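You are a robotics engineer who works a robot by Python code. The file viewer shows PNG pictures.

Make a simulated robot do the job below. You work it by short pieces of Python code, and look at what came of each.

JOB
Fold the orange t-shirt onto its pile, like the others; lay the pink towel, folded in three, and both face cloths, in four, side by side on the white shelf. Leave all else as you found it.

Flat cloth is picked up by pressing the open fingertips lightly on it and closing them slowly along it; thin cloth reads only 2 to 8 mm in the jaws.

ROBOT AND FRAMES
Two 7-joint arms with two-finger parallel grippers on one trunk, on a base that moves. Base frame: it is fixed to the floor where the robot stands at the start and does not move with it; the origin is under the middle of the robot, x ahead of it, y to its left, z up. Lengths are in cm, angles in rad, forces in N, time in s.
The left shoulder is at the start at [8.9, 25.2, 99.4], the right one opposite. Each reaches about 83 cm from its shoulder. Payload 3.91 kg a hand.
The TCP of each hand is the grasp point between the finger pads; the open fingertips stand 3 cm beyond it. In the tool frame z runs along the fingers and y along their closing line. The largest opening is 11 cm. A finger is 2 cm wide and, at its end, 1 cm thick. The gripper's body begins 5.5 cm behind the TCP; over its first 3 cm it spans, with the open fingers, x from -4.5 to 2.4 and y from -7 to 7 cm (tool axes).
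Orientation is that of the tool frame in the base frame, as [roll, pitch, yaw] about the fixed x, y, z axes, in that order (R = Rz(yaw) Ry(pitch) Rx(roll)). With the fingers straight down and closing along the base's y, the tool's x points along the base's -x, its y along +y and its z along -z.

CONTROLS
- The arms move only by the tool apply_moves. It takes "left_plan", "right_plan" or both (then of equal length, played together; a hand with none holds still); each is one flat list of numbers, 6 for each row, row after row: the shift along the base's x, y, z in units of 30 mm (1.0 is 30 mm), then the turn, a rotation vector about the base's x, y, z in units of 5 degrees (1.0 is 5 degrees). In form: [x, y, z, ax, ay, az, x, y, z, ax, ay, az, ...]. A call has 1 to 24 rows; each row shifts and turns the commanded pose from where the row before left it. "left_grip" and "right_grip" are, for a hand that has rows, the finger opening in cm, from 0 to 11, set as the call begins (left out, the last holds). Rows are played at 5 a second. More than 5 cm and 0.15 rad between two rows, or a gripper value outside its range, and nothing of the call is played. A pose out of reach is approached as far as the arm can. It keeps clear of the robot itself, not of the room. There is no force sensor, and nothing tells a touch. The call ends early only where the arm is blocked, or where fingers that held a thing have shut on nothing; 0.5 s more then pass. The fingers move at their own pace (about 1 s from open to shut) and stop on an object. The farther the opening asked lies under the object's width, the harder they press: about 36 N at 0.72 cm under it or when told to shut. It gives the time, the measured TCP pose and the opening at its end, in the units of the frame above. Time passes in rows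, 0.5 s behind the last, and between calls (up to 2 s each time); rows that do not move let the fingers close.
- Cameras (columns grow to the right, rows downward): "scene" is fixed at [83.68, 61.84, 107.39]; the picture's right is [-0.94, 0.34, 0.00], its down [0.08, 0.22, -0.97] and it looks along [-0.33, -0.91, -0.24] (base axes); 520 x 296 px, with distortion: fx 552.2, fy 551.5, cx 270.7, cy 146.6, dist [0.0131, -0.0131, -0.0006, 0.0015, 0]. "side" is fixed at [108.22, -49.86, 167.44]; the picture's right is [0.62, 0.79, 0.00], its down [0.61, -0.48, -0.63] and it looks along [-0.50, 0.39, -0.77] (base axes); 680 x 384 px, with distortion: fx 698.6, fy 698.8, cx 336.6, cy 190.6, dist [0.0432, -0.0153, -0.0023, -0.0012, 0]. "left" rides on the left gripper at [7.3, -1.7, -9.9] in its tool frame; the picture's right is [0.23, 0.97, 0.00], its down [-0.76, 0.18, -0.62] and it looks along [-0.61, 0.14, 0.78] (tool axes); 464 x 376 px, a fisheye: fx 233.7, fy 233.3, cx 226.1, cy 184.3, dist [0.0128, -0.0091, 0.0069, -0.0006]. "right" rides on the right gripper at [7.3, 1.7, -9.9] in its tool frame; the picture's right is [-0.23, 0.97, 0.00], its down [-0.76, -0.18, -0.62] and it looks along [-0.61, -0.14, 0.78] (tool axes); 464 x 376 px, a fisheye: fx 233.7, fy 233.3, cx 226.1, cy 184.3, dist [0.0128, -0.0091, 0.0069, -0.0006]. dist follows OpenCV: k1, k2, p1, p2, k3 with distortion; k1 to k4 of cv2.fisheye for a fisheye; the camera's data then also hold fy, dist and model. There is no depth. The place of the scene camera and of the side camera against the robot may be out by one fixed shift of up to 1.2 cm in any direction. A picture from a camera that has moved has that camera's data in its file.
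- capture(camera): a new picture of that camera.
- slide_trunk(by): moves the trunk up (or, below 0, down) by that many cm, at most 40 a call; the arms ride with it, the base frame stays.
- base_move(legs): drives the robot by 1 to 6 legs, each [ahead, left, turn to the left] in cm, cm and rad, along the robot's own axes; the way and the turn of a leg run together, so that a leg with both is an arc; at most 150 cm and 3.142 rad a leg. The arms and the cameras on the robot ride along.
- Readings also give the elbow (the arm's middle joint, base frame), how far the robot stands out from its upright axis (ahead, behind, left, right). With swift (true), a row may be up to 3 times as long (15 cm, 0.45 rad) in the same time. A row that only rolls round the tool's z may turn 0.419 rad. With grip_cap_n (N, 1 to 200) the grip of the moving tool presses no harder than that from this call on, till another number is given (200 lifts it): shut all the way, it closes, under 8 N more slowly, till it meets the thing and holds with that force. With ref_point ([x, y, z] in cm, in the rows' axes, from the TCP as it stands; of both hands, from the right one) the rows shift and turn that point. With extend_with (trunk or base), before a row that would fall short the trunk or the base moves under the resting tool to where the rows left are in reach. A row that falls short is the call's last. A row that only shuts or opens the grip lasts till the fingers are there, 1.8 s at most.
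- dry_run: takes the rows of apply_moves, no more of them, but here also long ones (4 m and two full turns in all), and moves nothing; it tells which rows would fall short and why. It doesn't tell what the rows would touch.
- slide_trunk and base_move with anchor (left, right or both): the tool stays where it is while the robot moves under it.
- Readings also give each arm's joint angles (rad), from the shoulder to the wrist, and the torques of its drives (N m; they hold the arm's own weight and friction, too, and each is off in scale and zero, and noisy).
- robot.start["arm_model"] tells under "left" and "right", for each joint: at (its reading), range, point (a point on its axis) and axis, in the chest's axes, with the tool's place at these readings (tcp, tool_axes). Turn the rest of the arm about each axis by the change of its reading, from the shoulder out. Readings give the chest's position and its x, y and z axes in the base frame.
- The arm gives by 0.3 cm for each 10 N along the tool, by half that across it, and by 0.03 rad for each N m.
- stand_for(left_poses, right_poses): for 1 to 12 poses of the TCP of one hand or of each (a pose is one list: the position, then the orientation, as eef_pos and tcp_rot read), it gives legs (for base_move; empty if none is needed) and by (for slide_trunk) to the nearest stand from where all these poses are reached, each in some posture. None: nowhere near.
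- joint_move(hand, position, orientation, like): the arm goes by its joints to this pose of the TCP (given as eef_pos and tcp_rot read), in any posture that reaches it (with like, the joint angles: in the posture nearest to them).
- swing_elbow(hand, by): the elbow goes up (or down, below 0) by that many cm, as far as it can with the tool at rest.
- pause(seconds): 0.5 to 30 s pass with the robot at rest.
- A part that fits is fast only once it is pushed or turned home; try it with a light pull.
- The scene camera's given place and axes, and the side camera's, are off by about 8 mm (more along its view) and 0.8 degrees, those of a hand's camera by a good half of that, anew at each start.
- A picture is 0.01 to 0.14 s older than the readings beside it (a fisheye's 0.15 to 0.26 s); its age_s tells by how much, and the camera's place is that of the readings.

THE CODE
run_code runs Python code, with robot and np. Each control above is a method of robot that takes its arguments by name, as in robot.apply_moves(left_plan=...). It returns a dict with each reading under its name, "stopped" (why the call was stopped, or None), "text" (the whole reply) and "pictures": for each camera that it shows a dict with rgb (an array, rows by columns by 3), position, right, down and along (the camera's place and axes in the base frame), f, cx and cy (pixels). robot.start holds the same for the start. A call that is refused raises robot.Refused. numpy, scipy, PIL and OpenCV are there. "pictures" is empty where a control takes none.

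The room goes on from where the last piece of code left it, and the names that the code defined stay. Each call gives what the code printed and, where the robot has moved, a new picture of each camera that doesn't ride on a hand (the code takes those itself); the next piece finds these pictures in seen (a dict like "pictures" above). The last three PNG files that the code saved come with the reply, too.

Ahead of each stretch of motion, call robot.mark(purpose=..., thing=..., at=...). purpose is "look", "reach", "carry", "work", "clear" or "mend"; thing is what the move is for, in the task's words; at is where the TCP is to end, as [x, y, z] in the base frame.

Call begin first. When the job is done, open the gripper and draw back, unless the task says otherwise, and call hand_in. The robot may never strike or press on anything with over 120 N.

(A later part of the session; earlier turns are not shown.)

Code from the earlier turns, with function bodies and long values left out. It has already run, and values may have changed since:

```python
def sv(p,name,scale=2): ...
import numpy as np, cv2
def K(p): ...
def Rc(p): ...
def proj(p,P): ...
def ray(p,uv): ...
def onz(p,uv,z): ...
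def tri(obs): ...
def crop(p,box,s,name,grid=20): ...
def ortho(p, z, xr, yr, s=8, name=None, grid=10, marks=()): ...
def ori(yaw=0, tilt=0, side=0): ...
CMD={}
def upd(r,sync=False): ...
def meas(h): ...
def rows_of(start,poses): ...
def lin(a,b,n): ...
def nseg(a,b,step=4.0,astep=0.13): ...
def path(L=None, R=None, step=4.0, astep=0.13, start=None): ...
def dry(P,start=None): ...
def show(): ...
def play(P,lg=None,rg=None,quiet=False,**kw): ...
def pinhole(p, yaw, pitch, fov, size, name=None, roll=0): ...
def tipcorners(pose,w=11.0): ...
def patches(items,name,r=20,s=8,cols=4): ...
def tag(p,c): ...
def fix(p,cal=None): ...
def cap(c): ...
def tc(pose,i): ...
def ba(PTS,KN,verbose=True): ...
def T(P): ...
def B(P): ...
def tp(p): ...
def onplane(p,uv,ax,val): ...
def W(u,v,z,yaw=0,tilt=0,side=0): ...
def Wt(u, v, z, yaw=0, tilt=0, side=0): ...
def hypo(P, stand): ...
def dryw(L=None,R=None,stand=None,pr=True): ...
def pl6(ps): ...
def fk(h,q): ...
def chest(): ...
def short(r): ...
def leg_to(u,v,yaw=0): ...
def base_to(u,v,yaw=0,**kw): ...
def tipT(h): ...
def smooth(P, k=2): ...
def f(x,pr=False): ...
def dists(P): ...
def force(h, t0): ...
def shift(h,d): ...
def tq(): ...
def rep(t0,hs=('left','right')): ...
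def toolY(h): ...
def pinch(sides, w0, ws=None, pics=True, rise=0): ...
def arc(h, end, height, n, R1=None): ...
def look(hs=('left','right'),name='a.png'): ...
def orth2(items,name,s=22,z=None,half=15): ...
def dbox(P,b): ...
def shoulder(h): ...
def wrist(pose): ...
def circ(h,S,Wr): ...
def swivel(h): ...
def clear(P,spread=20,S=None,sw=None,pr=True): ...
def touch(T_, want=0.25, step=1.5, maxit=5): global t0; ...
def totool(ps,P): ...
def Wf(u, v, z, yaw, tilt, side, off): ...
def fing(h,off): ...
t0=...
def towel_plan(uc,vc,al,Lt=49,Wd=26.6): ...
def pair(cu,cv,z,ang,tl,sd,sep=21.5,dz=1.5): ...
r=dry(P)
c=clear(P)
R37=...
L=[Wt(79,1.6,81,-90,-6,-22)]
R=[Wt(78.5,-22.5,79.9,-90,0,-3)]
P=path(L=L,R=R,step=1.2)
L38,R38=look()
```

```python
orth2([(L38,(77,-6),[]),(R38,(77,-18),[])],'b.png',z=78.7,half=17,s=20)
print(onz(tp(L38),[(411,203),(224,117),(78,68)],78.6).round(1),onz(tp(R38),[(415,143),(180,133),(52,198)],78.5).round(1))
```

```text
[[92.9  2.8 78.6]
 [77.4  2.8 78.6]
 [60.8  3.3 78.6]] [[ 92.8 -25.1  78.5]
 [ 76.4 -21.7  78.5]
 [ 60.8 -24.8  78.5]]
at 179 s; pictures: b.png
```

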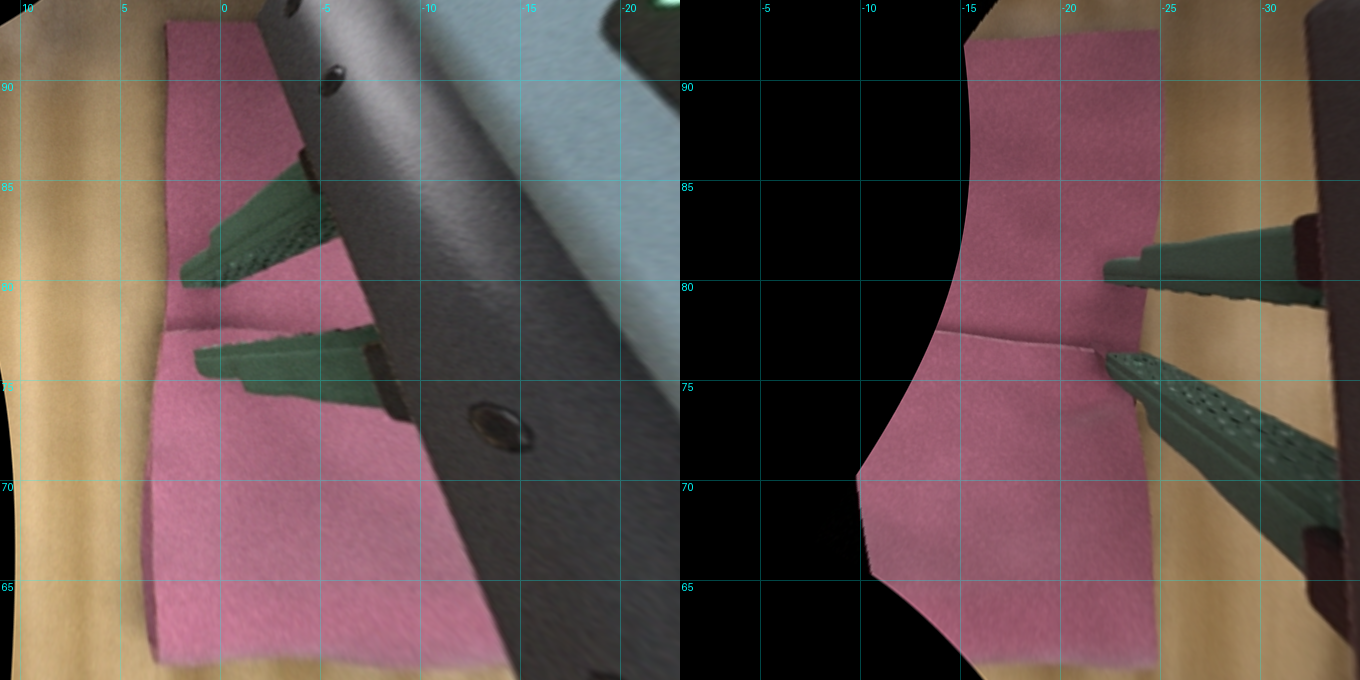

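```python
robot.mark(purpose='work',thing='pink towel, even up the first flap',at=[float(x) for x in B([76,-1.5,81.6])])
play(path(L=[Wt(77.3,-1.5,80.8,-90,0,-4.5)],R=[Wt(76.7,-20,80.5,-90,0,-4.5)],step=2,astep=0.12),lg=2.0,rg=2.0,quiet=True)
touch({'left':Wt(77.3,-1.5,78.55,-90,0,-4.5),'right':Wt(76.7,-20,78.35,-90,0,-4.5)},want=0.18)
look()
```

```text
left tip [77.22 -1.6  78.94] dz 0.39 F [0.6 0.5 7.7] w 1.98;  right tip [ 76.62 -20.12  78.76] dz 0.41 F [ 0.6 -2.1  7.1] w 2.02;
  left tip [77.21 -1.6  79.  ] dz 0.24 F [ 1.2 -0.7  3.4] w 1.98;  right tip [ 76.62 -20.11  78.79] dz 0.21 F [ 0.7 -0.2  4.2] w 2.02;
at 181 s; pictures: scene, side, a.png
```

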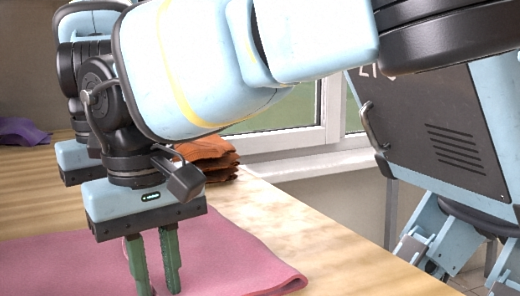

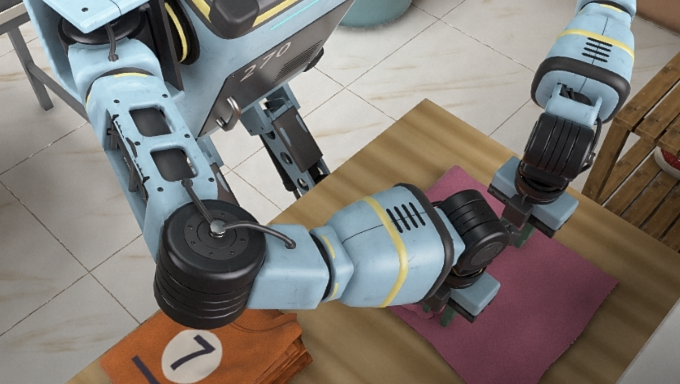

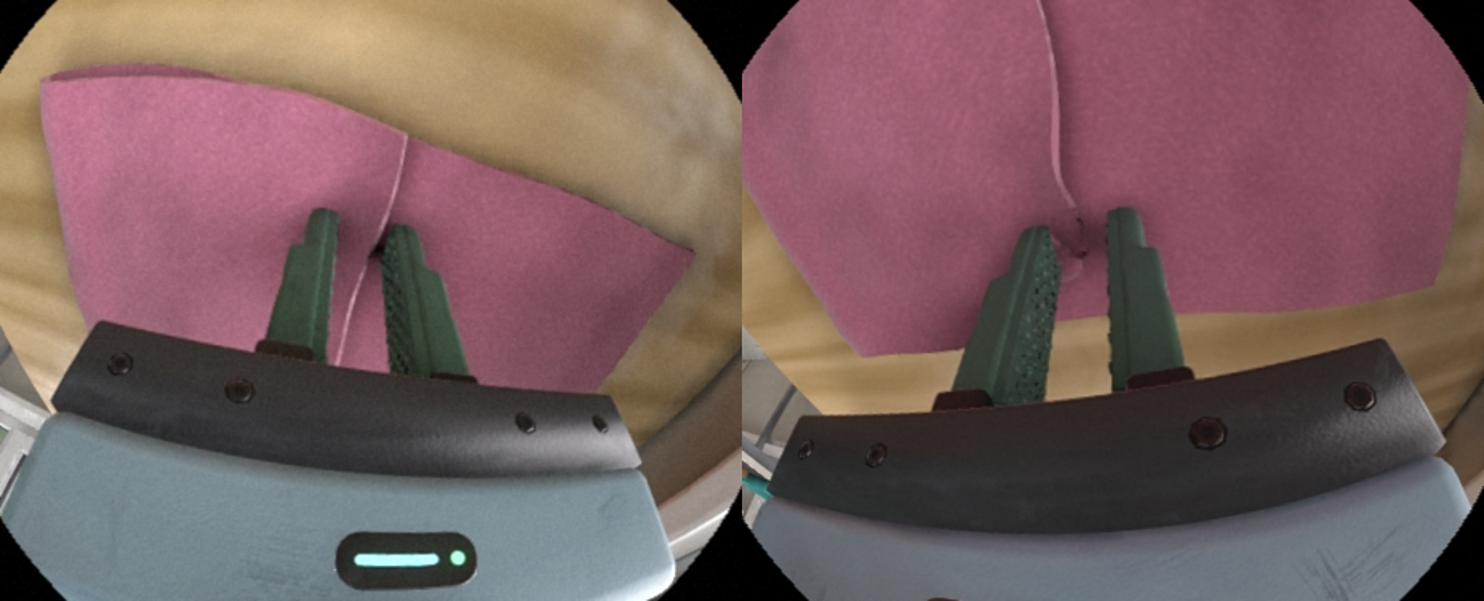

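```python
def straddle(uf,v,zs,w,dh=0.48,press=0.17):
    a=np.degrees(np.arcsin(dh/(w+1)))
    return Wf(uf,v,zs-press,-90,0,-a,w/2+0.5)
for w in(2.0,3.0,4.0,5.0):
    play(path(L=[straddle(78.8,-1.5,78.6,w)],R=[straddle(78.2,-20,78.38,w)],step=1,astep=0.1),lg=w,rg=w,quiet=True); rep(t0)
L39,R39=look(); orth2([(L39,(77,-6),[]),(R39,(77,-18),[])],'b.png',z=78.7,half=19,s=18)
```

```text
left tip [77.23 -1.6  79.06] dz 0.39 F [0.1 0.6 5.9] w 1.98;  right tip [ 76.66 -20.13  78.74] dz 0.29 F [-0.5 -2.   5.4] w 2.02;
  left tip [76.78 -1.66 79.01] dz 0.34 F [ 1.4 -0.6  6.5] w 2.98;  right tip [ 76.19 -20.08  78.72] dz 0.27 F [2.4 2.2 4.5] w 2.98;
  left tip [76.28 -1.71 79.  ] dz 0.33 F [ 2.5 -1.7  5.4] w 3.97;  right tip [ 75.75 -20.09  78.73] dz 0.27 F [1.7 0.8 5.7] w 3.9;
  left tip [75.78 -1.65 79.01] dz 0.34 F [ 3.1 -2.1  5.9] w 4.96;  right tip [ 75.21 -20.09  78.75] dz 0.30 F [3.6 3.  2.8] w 4.96;
at 184 s; pictures: scene, side, a.png, b.png
```

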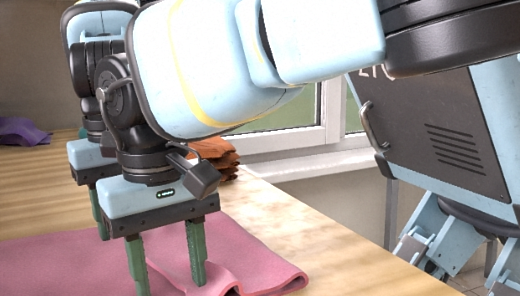

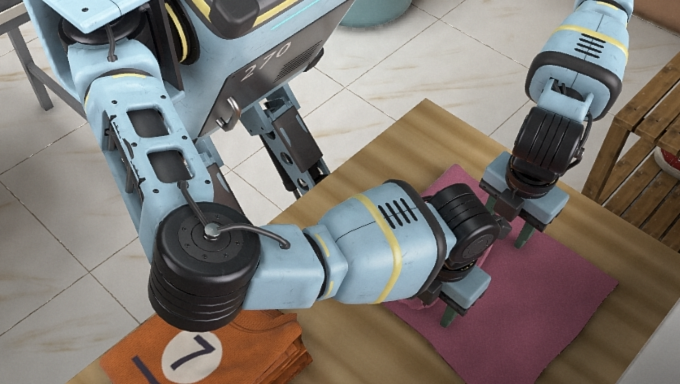

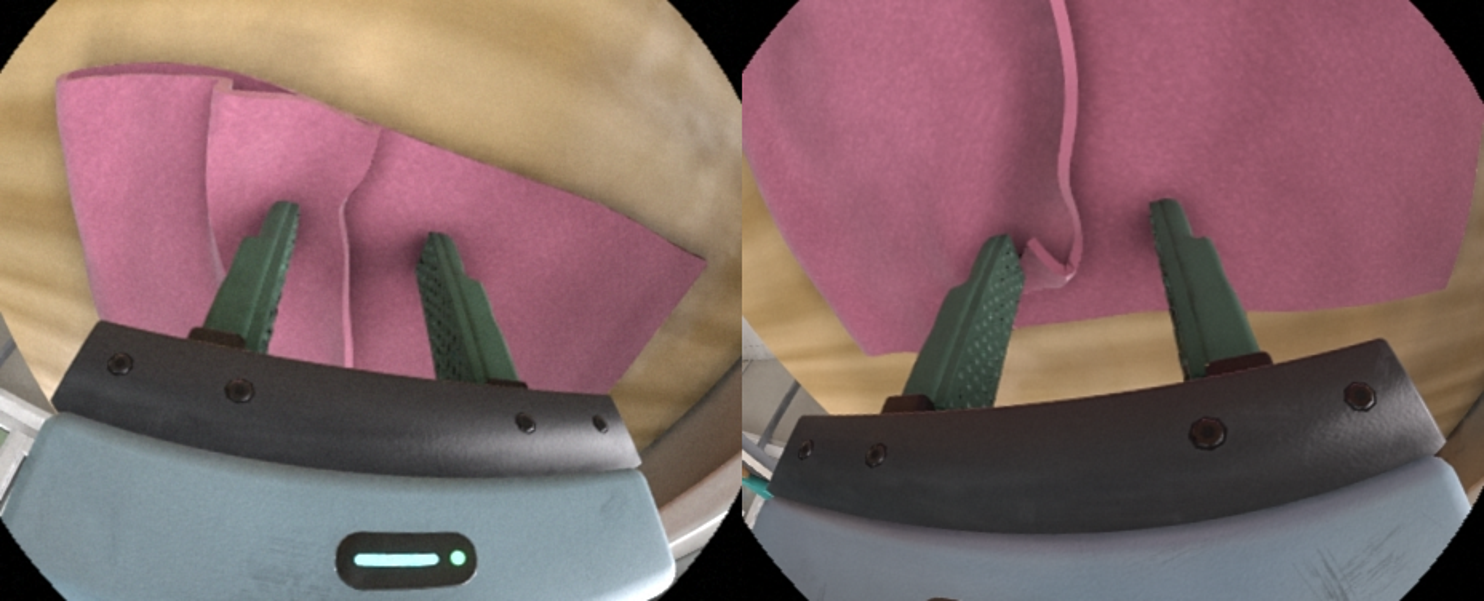

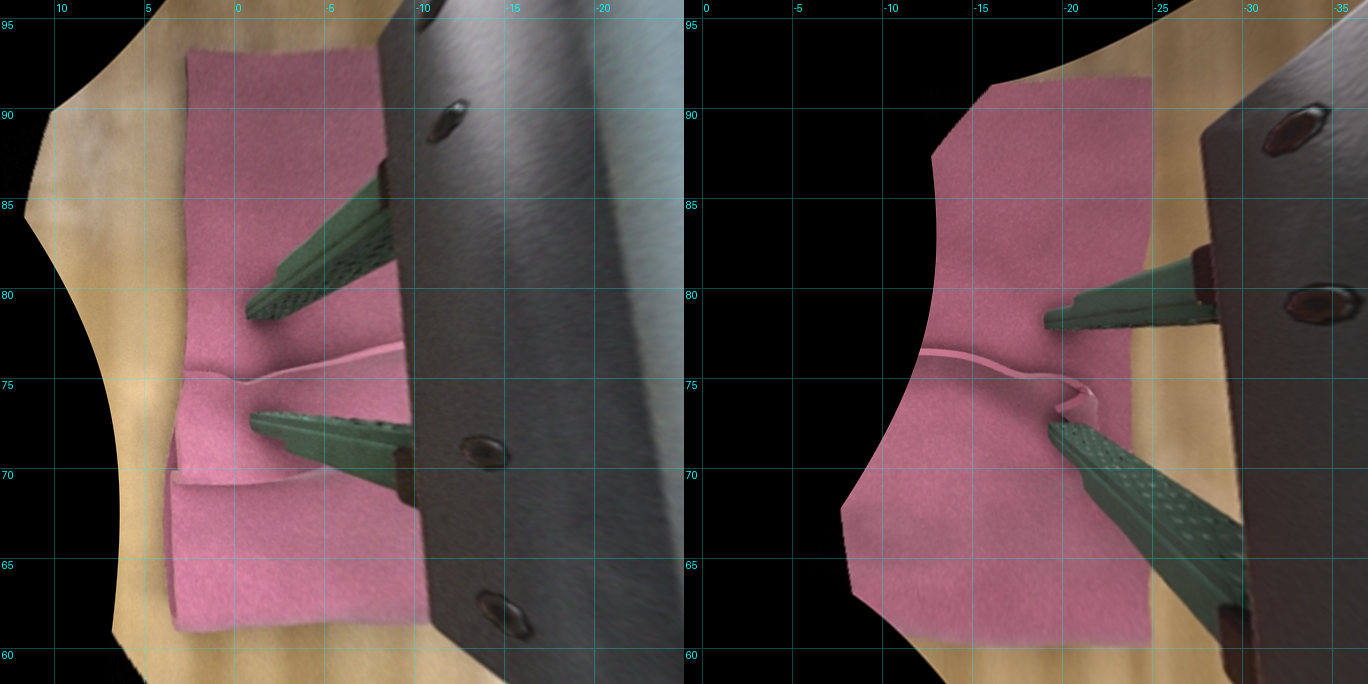

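```python
import inspect
show()
ps=cap('side')
ortho(tp(ps),79.0,(50,105),(-40,15),14,'s.png',5)
pl,pr_=look()
```

```text
left [75.49  9.04 82.  ] err [-0.02 -0.16  0.34] aerr 0.004 w 4.96 q [2.049, 0.419, -1.833, 1.688, 1.587, -1.326, -0.307] elb [61.88, 34.81, 109.29]
right [77.52 -9.29 81.74] err [ 0.01 -0.09  0.3 ] aerr 0.004 w 4.96 q [2.068, 0.452, -1.866, 1.726, -1.546, 1.297, -0.314] elb [71.81, -37.7, 109.71]
t 184.3 base [29.27, -6.22, 0.144] chest [33.98, -5.55, 111.92] out [54.0, 30.0, 43.0, 44.0] trunk [-37.4, 14.1]
at 184 s; pictures: s.png, a.png
```

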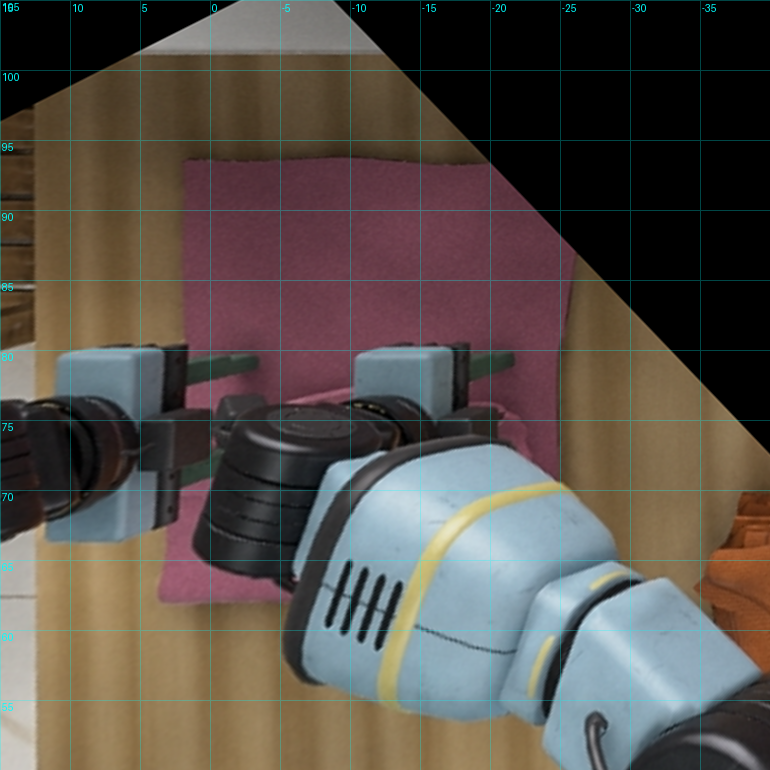

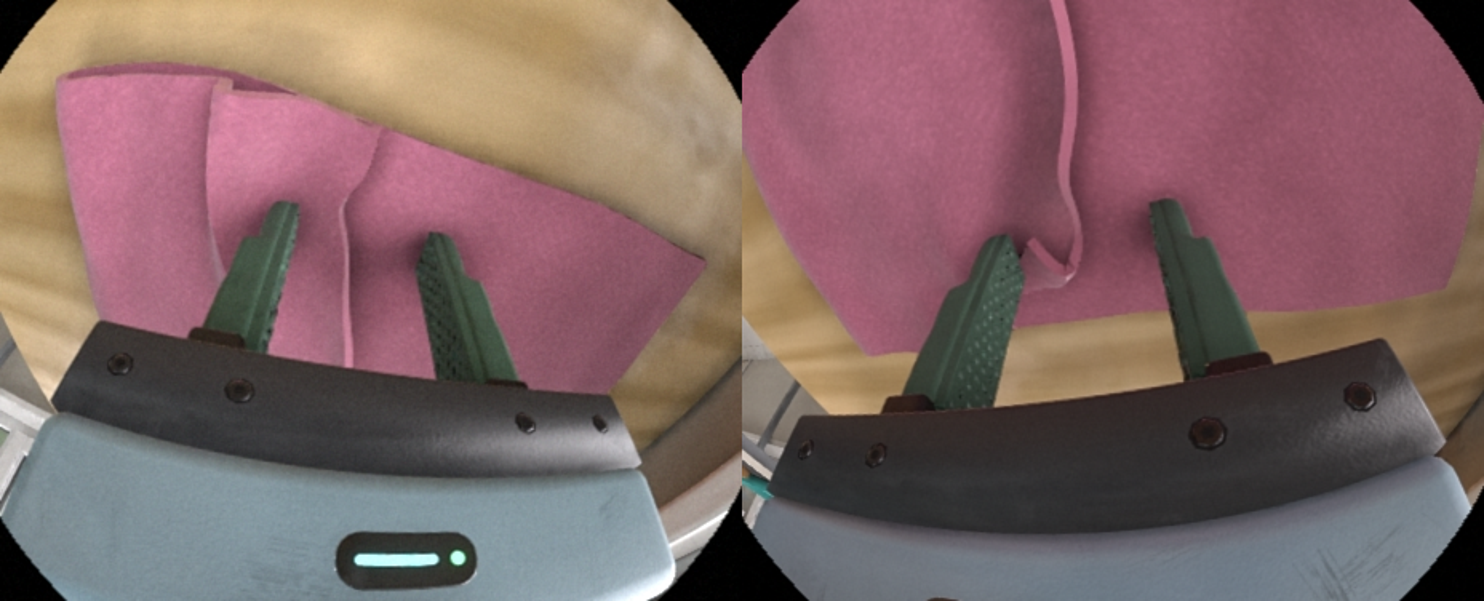

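```python
orth2([(pl,(76,-6),[]),(pr_,(76,-15),[])],'b.png',s=18,z=78.9,half=20)
```

```text
at 184 s; pictures: b.png
```

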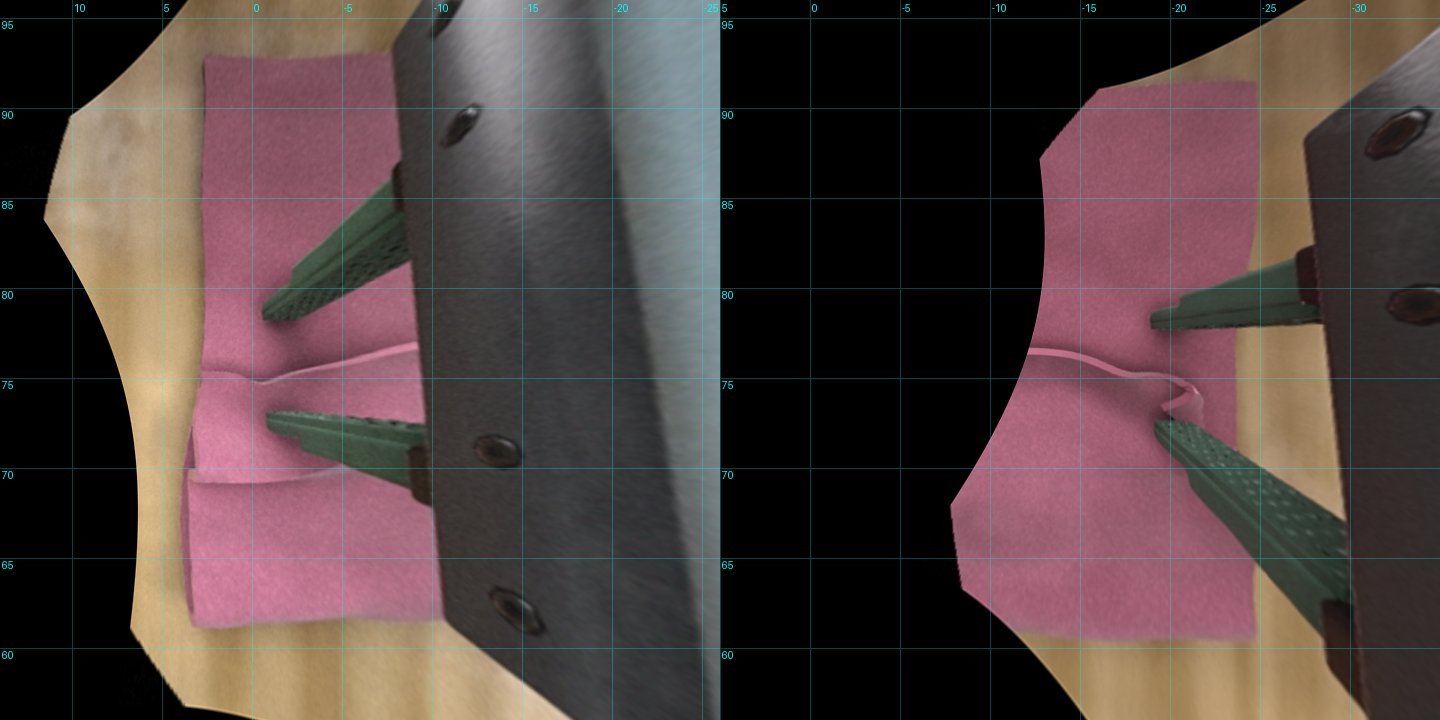

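```python
robot.mark(purpose='mend',thing='pink towel',at=[float(x) for x in CMD['left'][0]])
t0=tq()
pinch({'left':1},5.0,[4.0,3.0],pics=False)
robot.mark(purpose='reach',thing='pink towel',at=[float(x) for x in B([84,-1,88])])
P=path(L=[shift('left',[0.5,0,2.5]),Wt(82,-0.5,85,-90)],R=[shift('right',[0.3,0,2.5]),Wt(82,-21.5,85,-90)],step=[1.3,2.5])
print(short(dryw(P['left'],P['right'],pr=False))); clear(P)
play(P,lg=3.2,rg=5.0)
pl,pr_=look()
orth2([(pl,(76,-6),[]),(pr_,(76,-15),[])],'b.png',s=18,z=78.9,half=20)
```

```text
left tip [76.08 -1.64 78.97] dz 0.34 F [-4.9  2.5  1.6] w 3.97;
  left tip [76.59 -1.68 78.94] dz 0.35 F [-4.6  2.5  1.4] w 2.94;
ok
left swivel 10 {}
right swivel 11 {}
left [81.26 10.94 88.1 ] err [ 0.   -0.09  0.1 ] aerr 0.007 w 3.26 q [2.149, 0.407, -1.784, 1.545, 1.646, -1.393, -0.445] elb [62.11, 34.48, 112.51]
right [84.18 -9.94 87.96] err [-0.03 -0.18 -0.04] aerr 0.005 w 5.02 q [2.173, 0.445, -1.822, 1.573, -1.484, 1.365, -0.466] elb [71.8, -37.51, 113.09]
t 187.3 base [29.27, -6.21, 0.144] chest [34.02, -5.58, 111.91] out [60.0, 30.0, 43.0, 44.0] trunk [-37.4, 14.1]
at 187 s; pictures: scene, side, a.png, b.png
```

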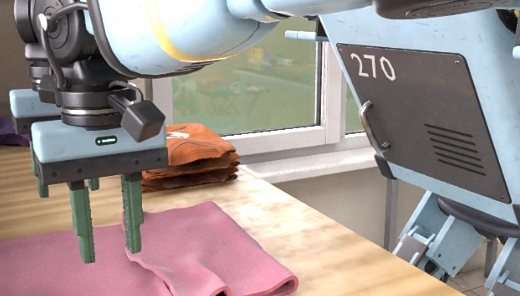

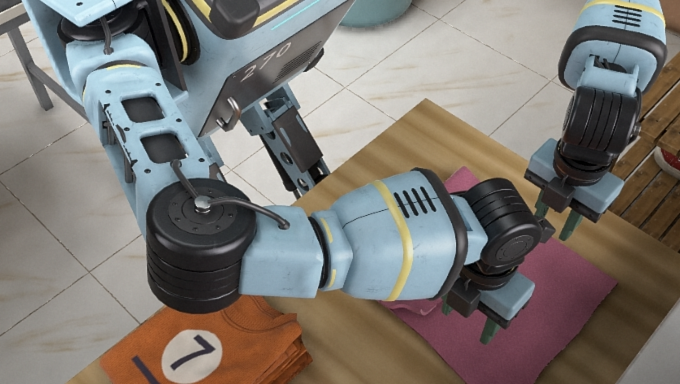

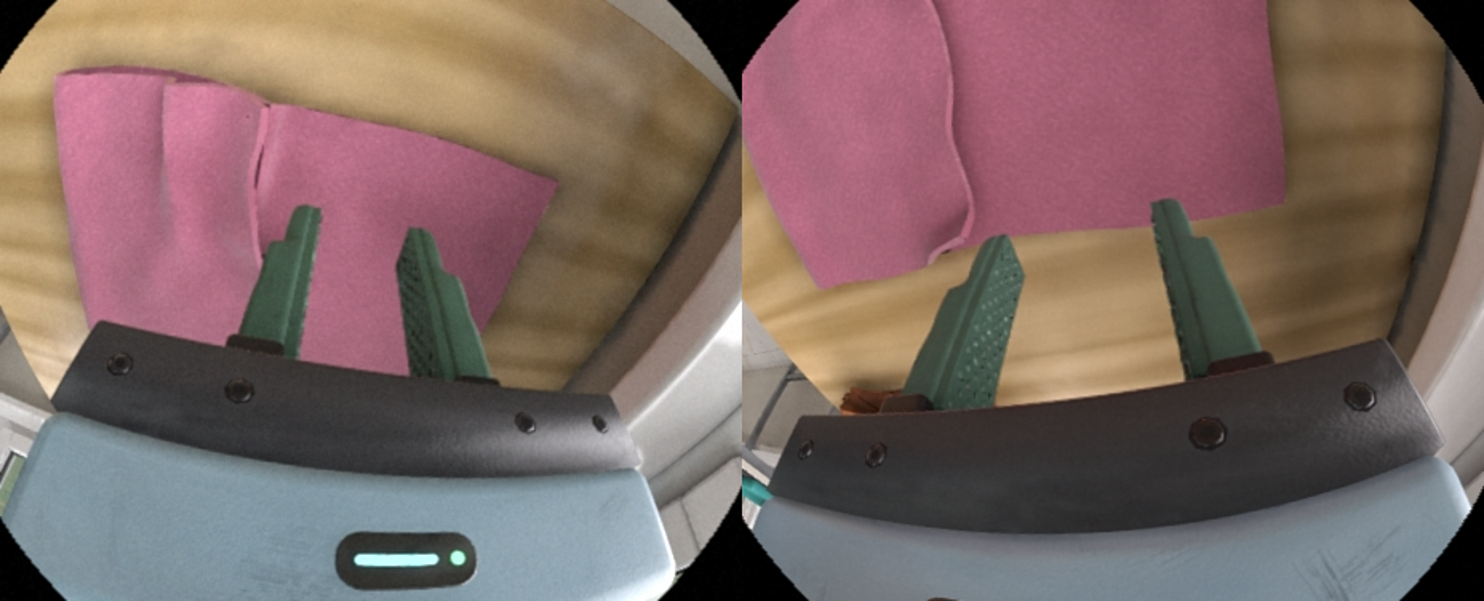

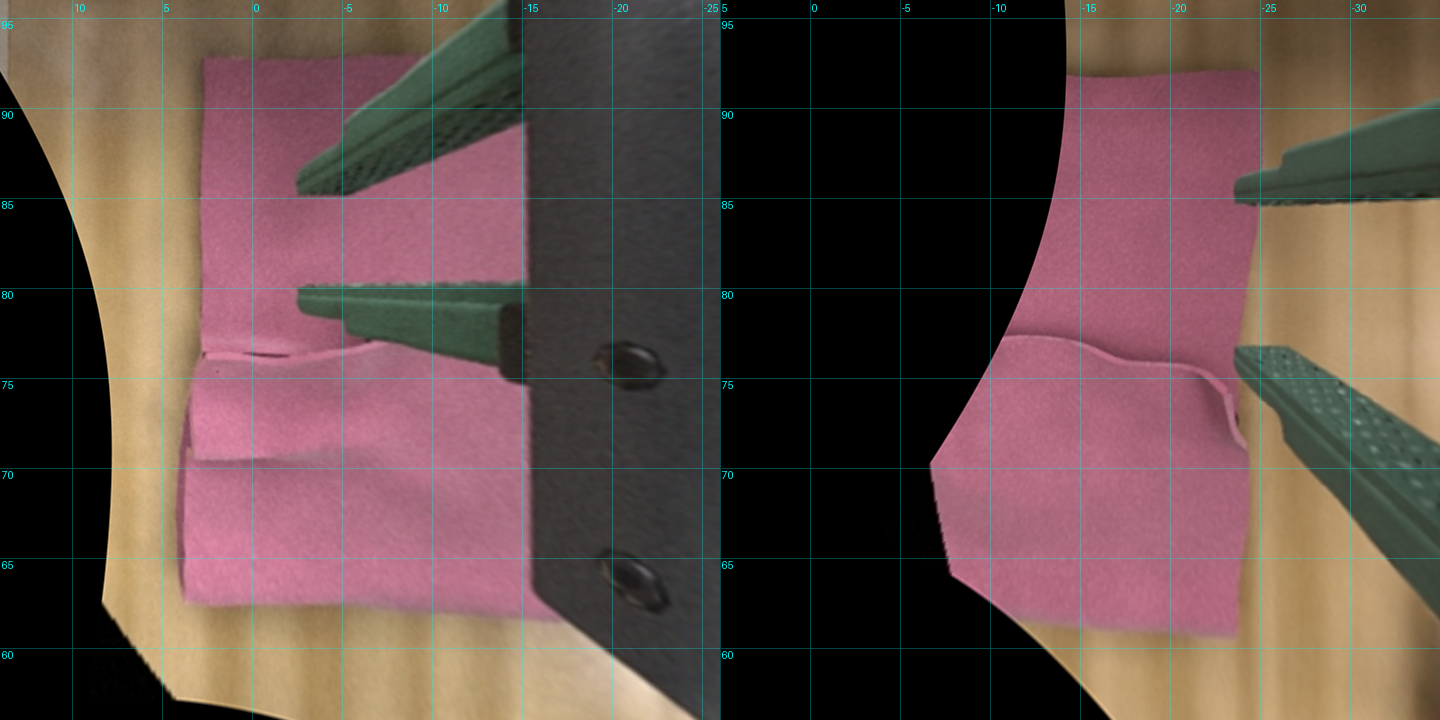

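```python
sc=cap('scene'); crop(sc,(60,180,320,296),5,'c.png',20)
ps=cap('side'); crop(ps,(360,160,520,350),5,'d.png',20)
crop(pr_,(60,90,200,200),7,'e.png',20)
```

```text
at 187 s; pictures: c.png, d.png, e.png
```

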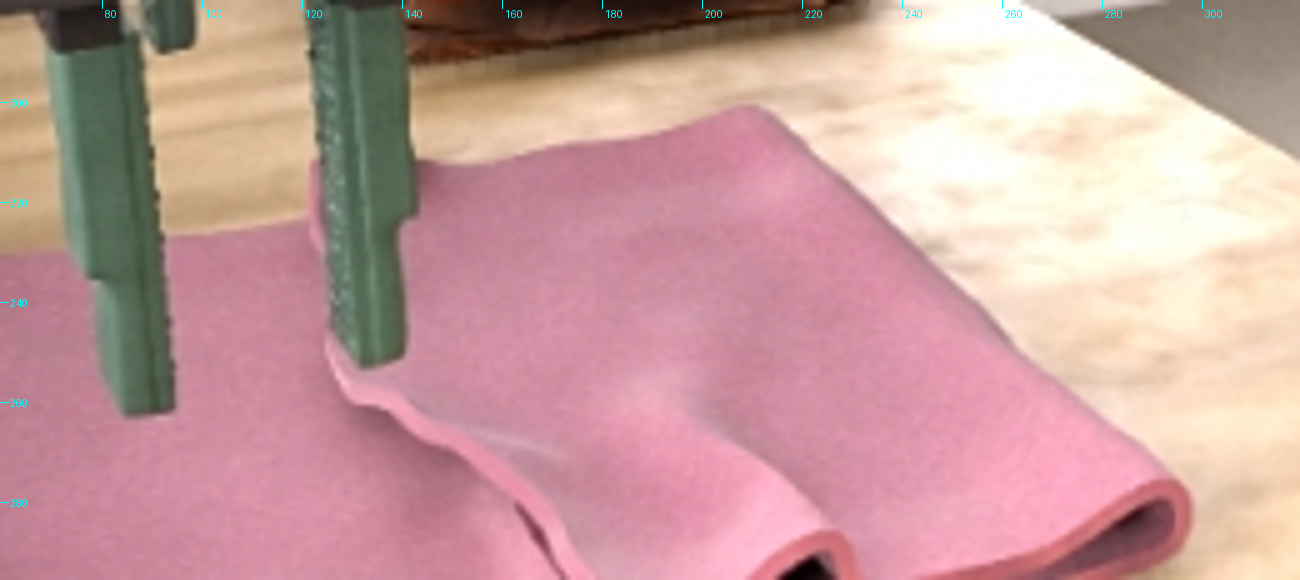

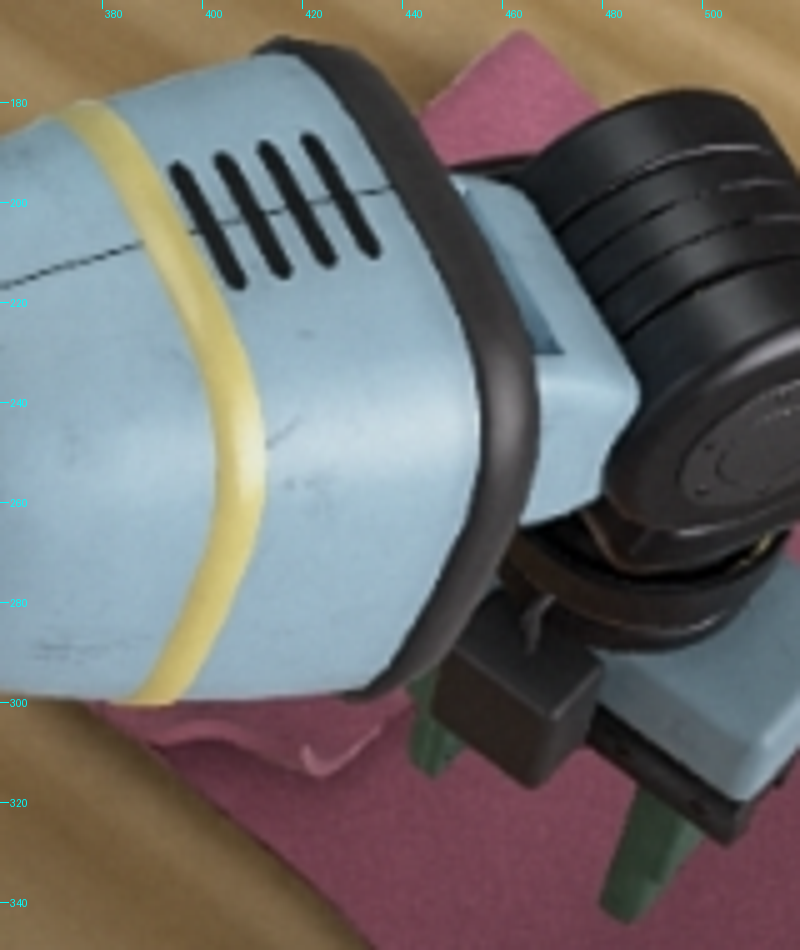

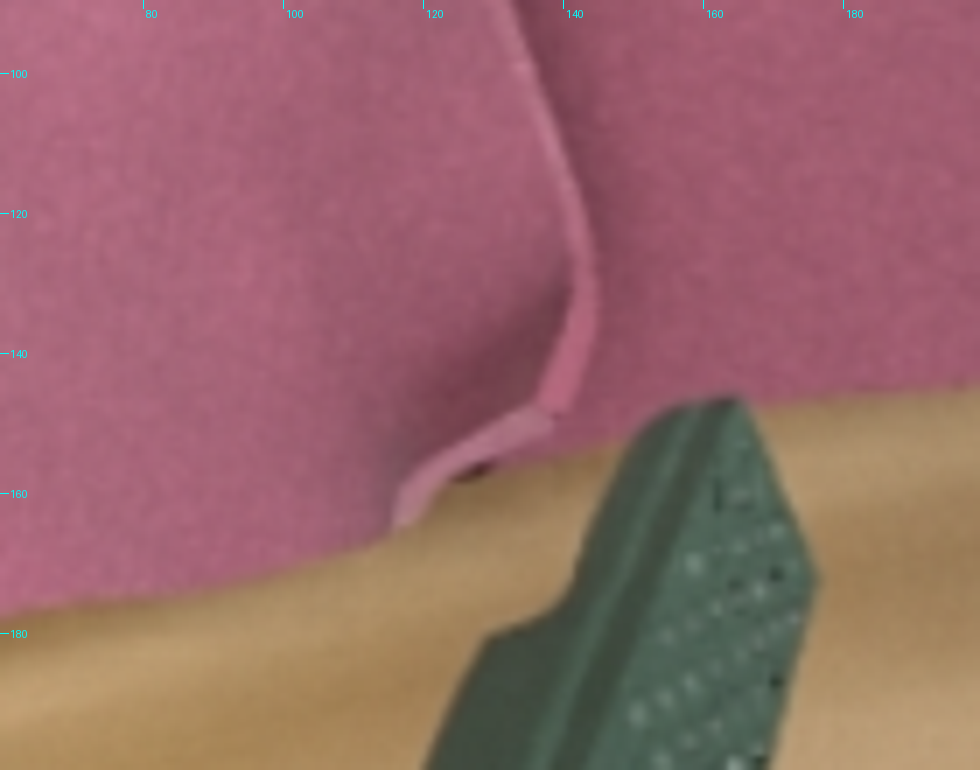

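```python
robot.mark(purpose='work',thing='pink towel',at=[float(x) for x in B([79,0.3,82.5])])
L=[Wt(69,0.2,84,-90),Wt(66.3,0.3,81.2,-90),Wt(66.6,0.3,79.55,-90),Wt(79,0.3,79.5,-90),Wt(82,0.3,81.5,-90),Wt(86,0.3,85,-90)]
R=[Wt(72,-19,84,-90),Wt(70,-18.3,81,-90),Wt(70.4,-18.9,79.35,-90),Wt(76.8,-25.3,79.25,-90),Wt(80,-25.3,81.5,-90),Wt(86,-22.5,85,-90)]
P=path(L=L,R=R,step=[4,2.5,1.2,1.3,2.5,3])
print(len(P['left']),short(dryw(P['left'],P['right'],pr=False))); clear(P)
play(P,lg=0,rg=0)
pl,pr_=look()
orth2([(pl,(78,-6),[]),(pr_,(78,-15),[])],'b.png',s=18,z=78.9,half=20)
sc=cap('scene'); crop(sc,(60,180,320,296),5,'c.png',20)
```

```text
23 ok
left swivel 10 {}
right swivel 12 {}
left [85.04 12.28 88.07] err [-0.06 -0.1   0.07] aerr 0.004 w 0.0 q [2.14, 0.358, -1.789, 1.361, 1.672, -1.393, -0.583] elb [62.79, 33.01, 112.3]
right [ 88.27 -10.26  87.97] err [-0.04 -0.07 -0.03] aerr 0.006 w 0.0 q [2.15, 0.398, -1.808, 1.386, -1.464, 1.382, -0.606] elb [72.2, -35.89, 112.51]
t 192.4 base [29.27, -6.21, 0.144] chest [34.02, -5.57, 111.9] out [64.0, 30.0, 42.0, 43.0] trunk [-37.4, 14.1]
at 192 s; pictures: scene, side, a.png, b.png, c.png
```

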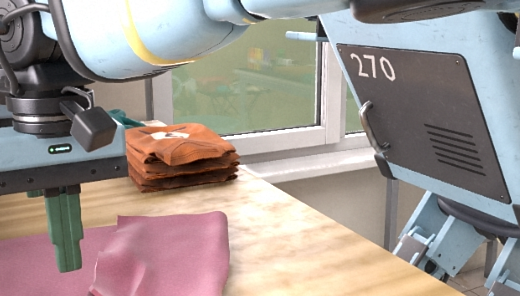

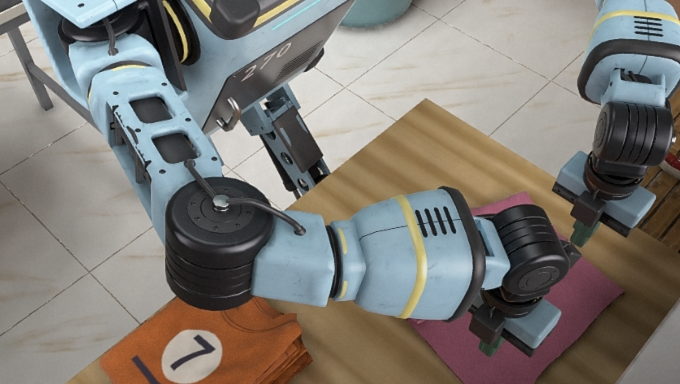

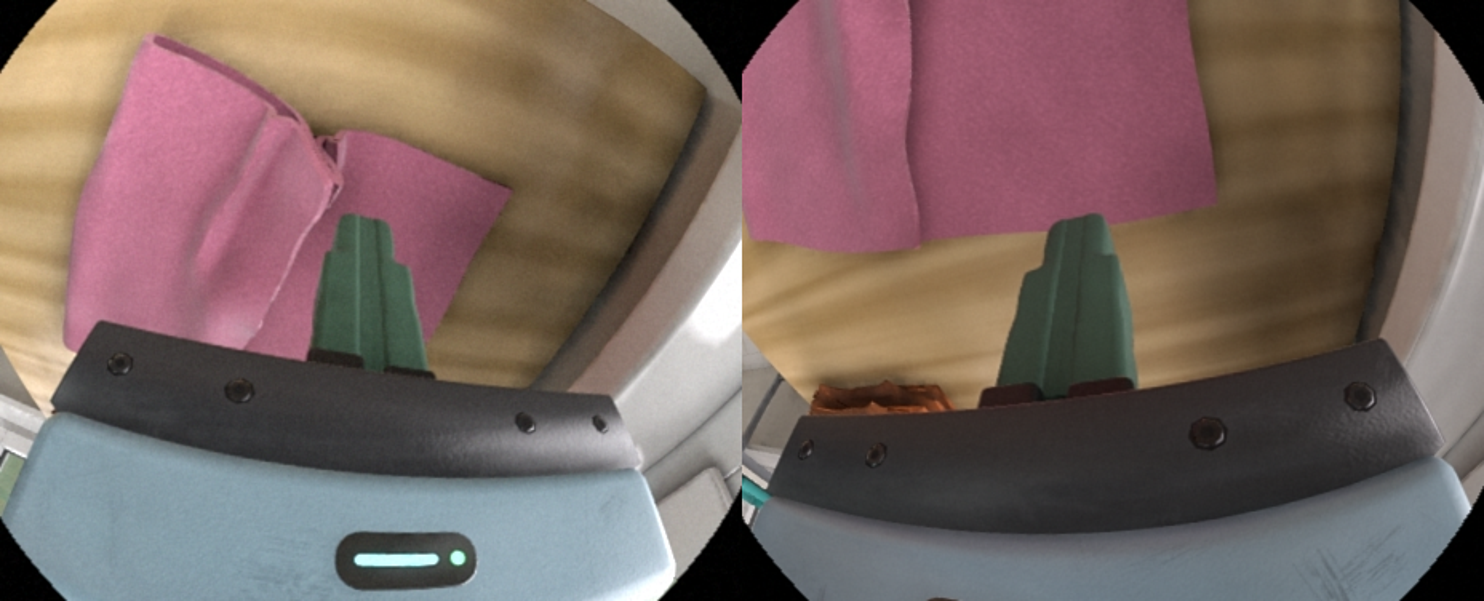

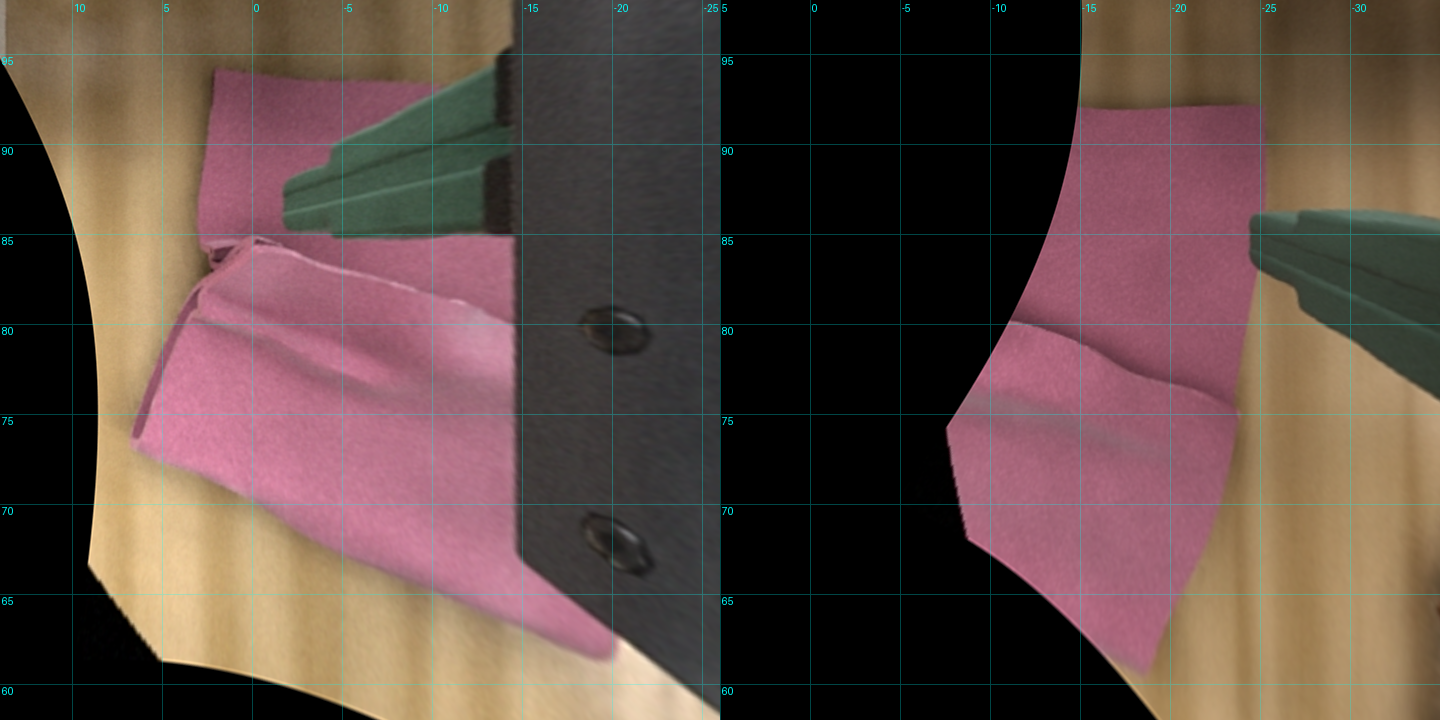

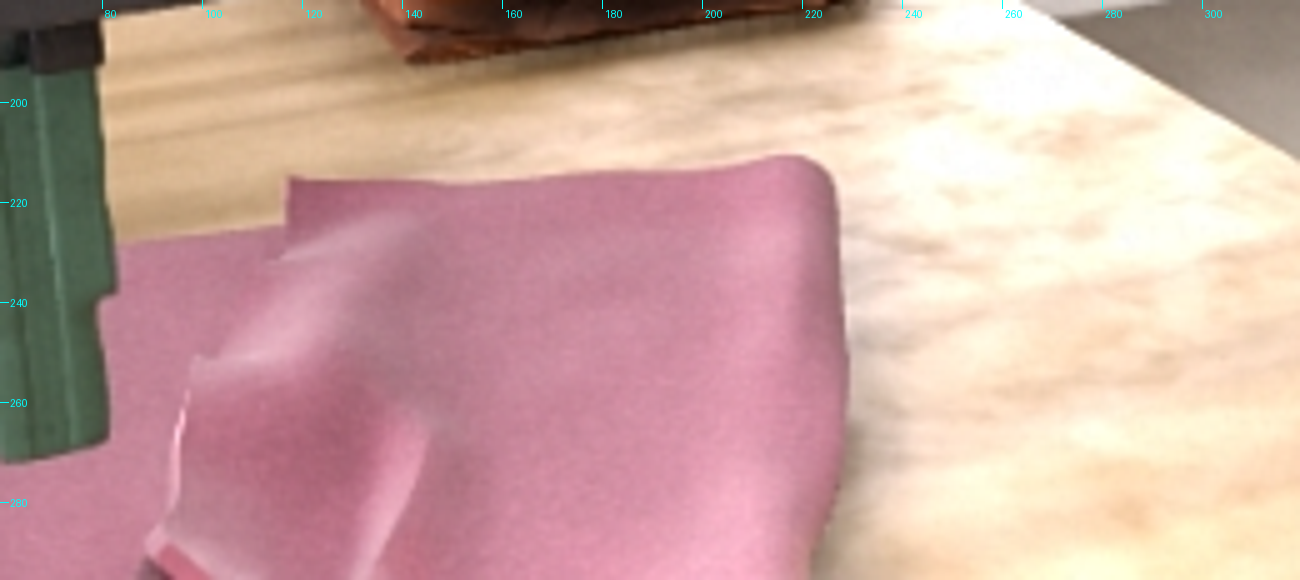

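```python
crop(pl,(70,10,270,190),6,'c.png',20)
ps=cap('side'); crop(ps,(470,170,640,384),4,'d.png',20)
ortho(tp(ps),79.0,(50,105),(-40,15),14,'s.png',5)
```

```text
at 192 s; pictures: c.png, d.png, s.png
```

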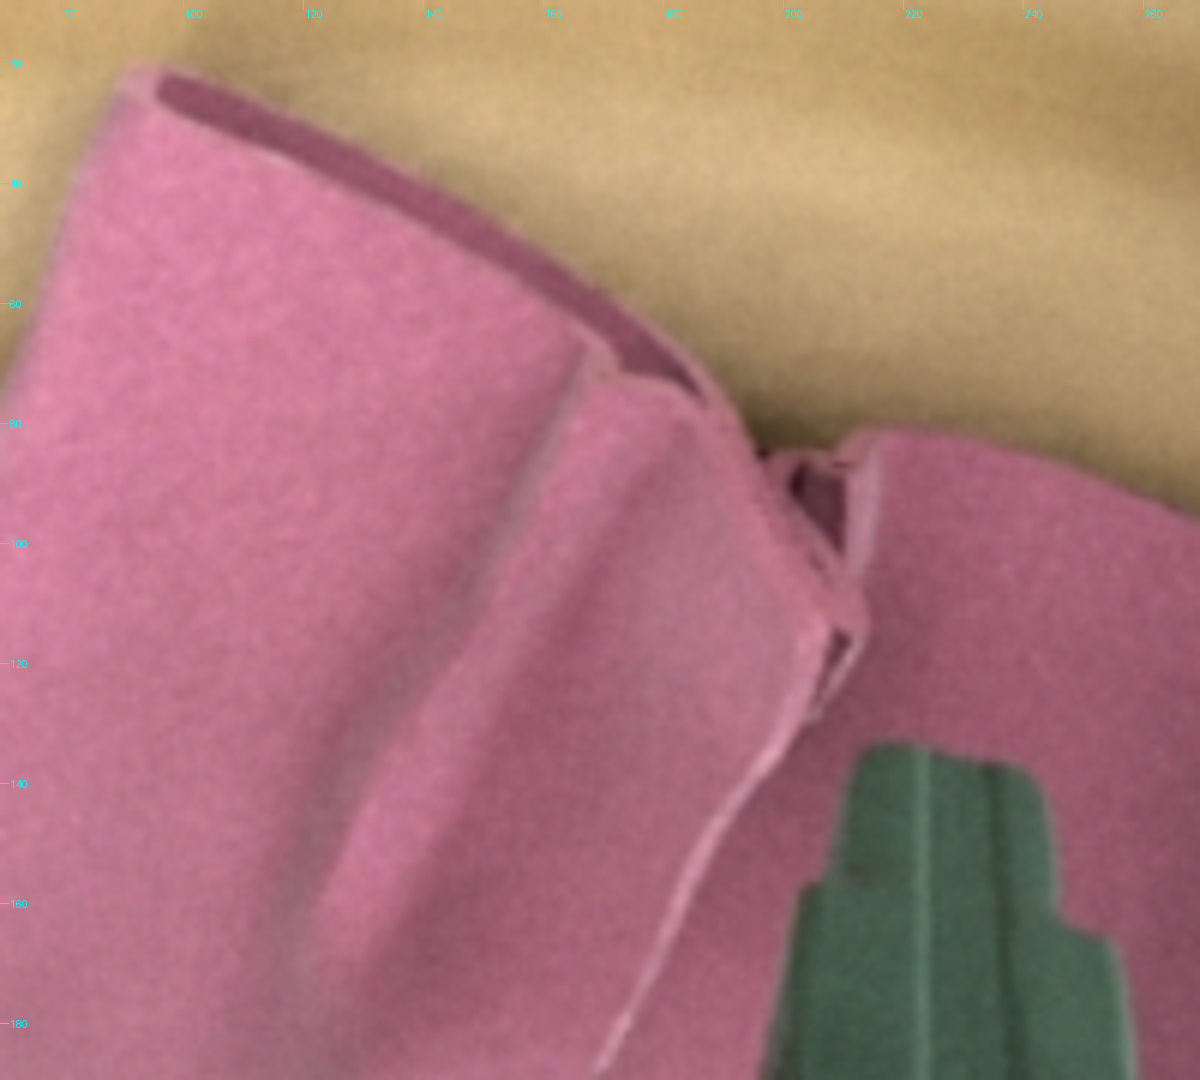

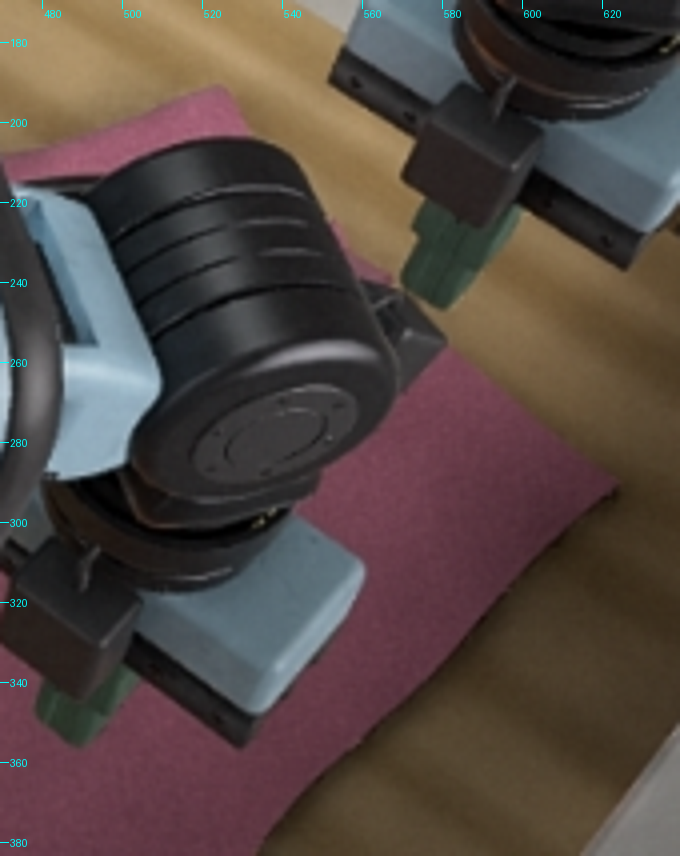

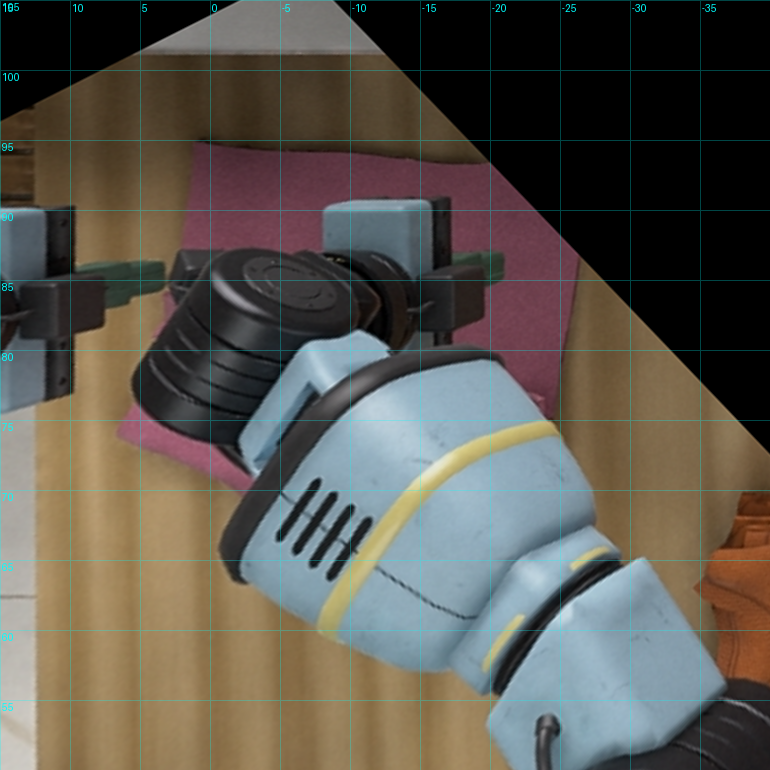

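```python
robot.mark(purpose='mend',thing='pink towel',at=[float(x) for x in B([65,0.8,82])])
piv=np.array([75.0,-24.0]); p0=np.array([75.6,2.4])
P=path(L=[Wt(80,1.6,85.5,-102),Wt(p0[0],p0[1],82.0,-112)],step=3)
play(P,quiet=True)
touch({'left':Wt(p0[0],p0[1],78.95,-112)},want=0.18)
zc=T(CMD['left'][0])[2]-3
rows=[]
for a in np.linspace(0,23,9)[1:]:
    c,s=np.cos(np.radians(a)),np.sin(np.radians(a)); d=p0-piv
    q=piv+np.array([c*d[0]-s*d[1],s*d[0]+c*d[1]])
    rows.append(Wt(q[0],q[1],zc,-112+a))
print(short(dryw(rows,None,pr=False)))
play({'left':rows}); rep(t0,['left'])
pl,pr_=look()
orth2([(pl,(76,-6),[]),(pr_,(78,-15),[])],'b.png',s=18,z=78.9,half=20)
sc=cap('scene'); crop(sc,(60,180,320,296),5,'c.png',20)
```

```text
left tip [75.59  2.28 79.15] dz 0.20 F [ 0.5 -0.7  2. ] w 0.0;
ok
left [64.51  9.61 82.09] err [-0.   -0.09  0.14] aerr 0.003 w 0.0 q [2.054, 0.564, -1.874, 2.173, 1.37, -1.323, 0.086] elb [59.41, 39.01, 109.2]
right [ 88.23 -10.28  87.99] err [-0.08 -0.09 -0.01] aerr 0.003 w 0.0 q [2.154, 0.401, -1.806, 1.391, -1.466, 1.382, -0.602] elb [72.2, -35.99, 112.5]
t 196.9 base [29.27, -6.21, 0.144] chest [34.04, -5.55, 111.8] out [64.0, 30.0, 48.0, 43.0] trunk [-37.4, 14.1]
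  left tip [65.22  0.44 79.09] dz 0.14 F [ 4.6 -2.3  2.7] w 0.0;
at 197 s; pictures: scene, side, a.png, b.png, c.png
```

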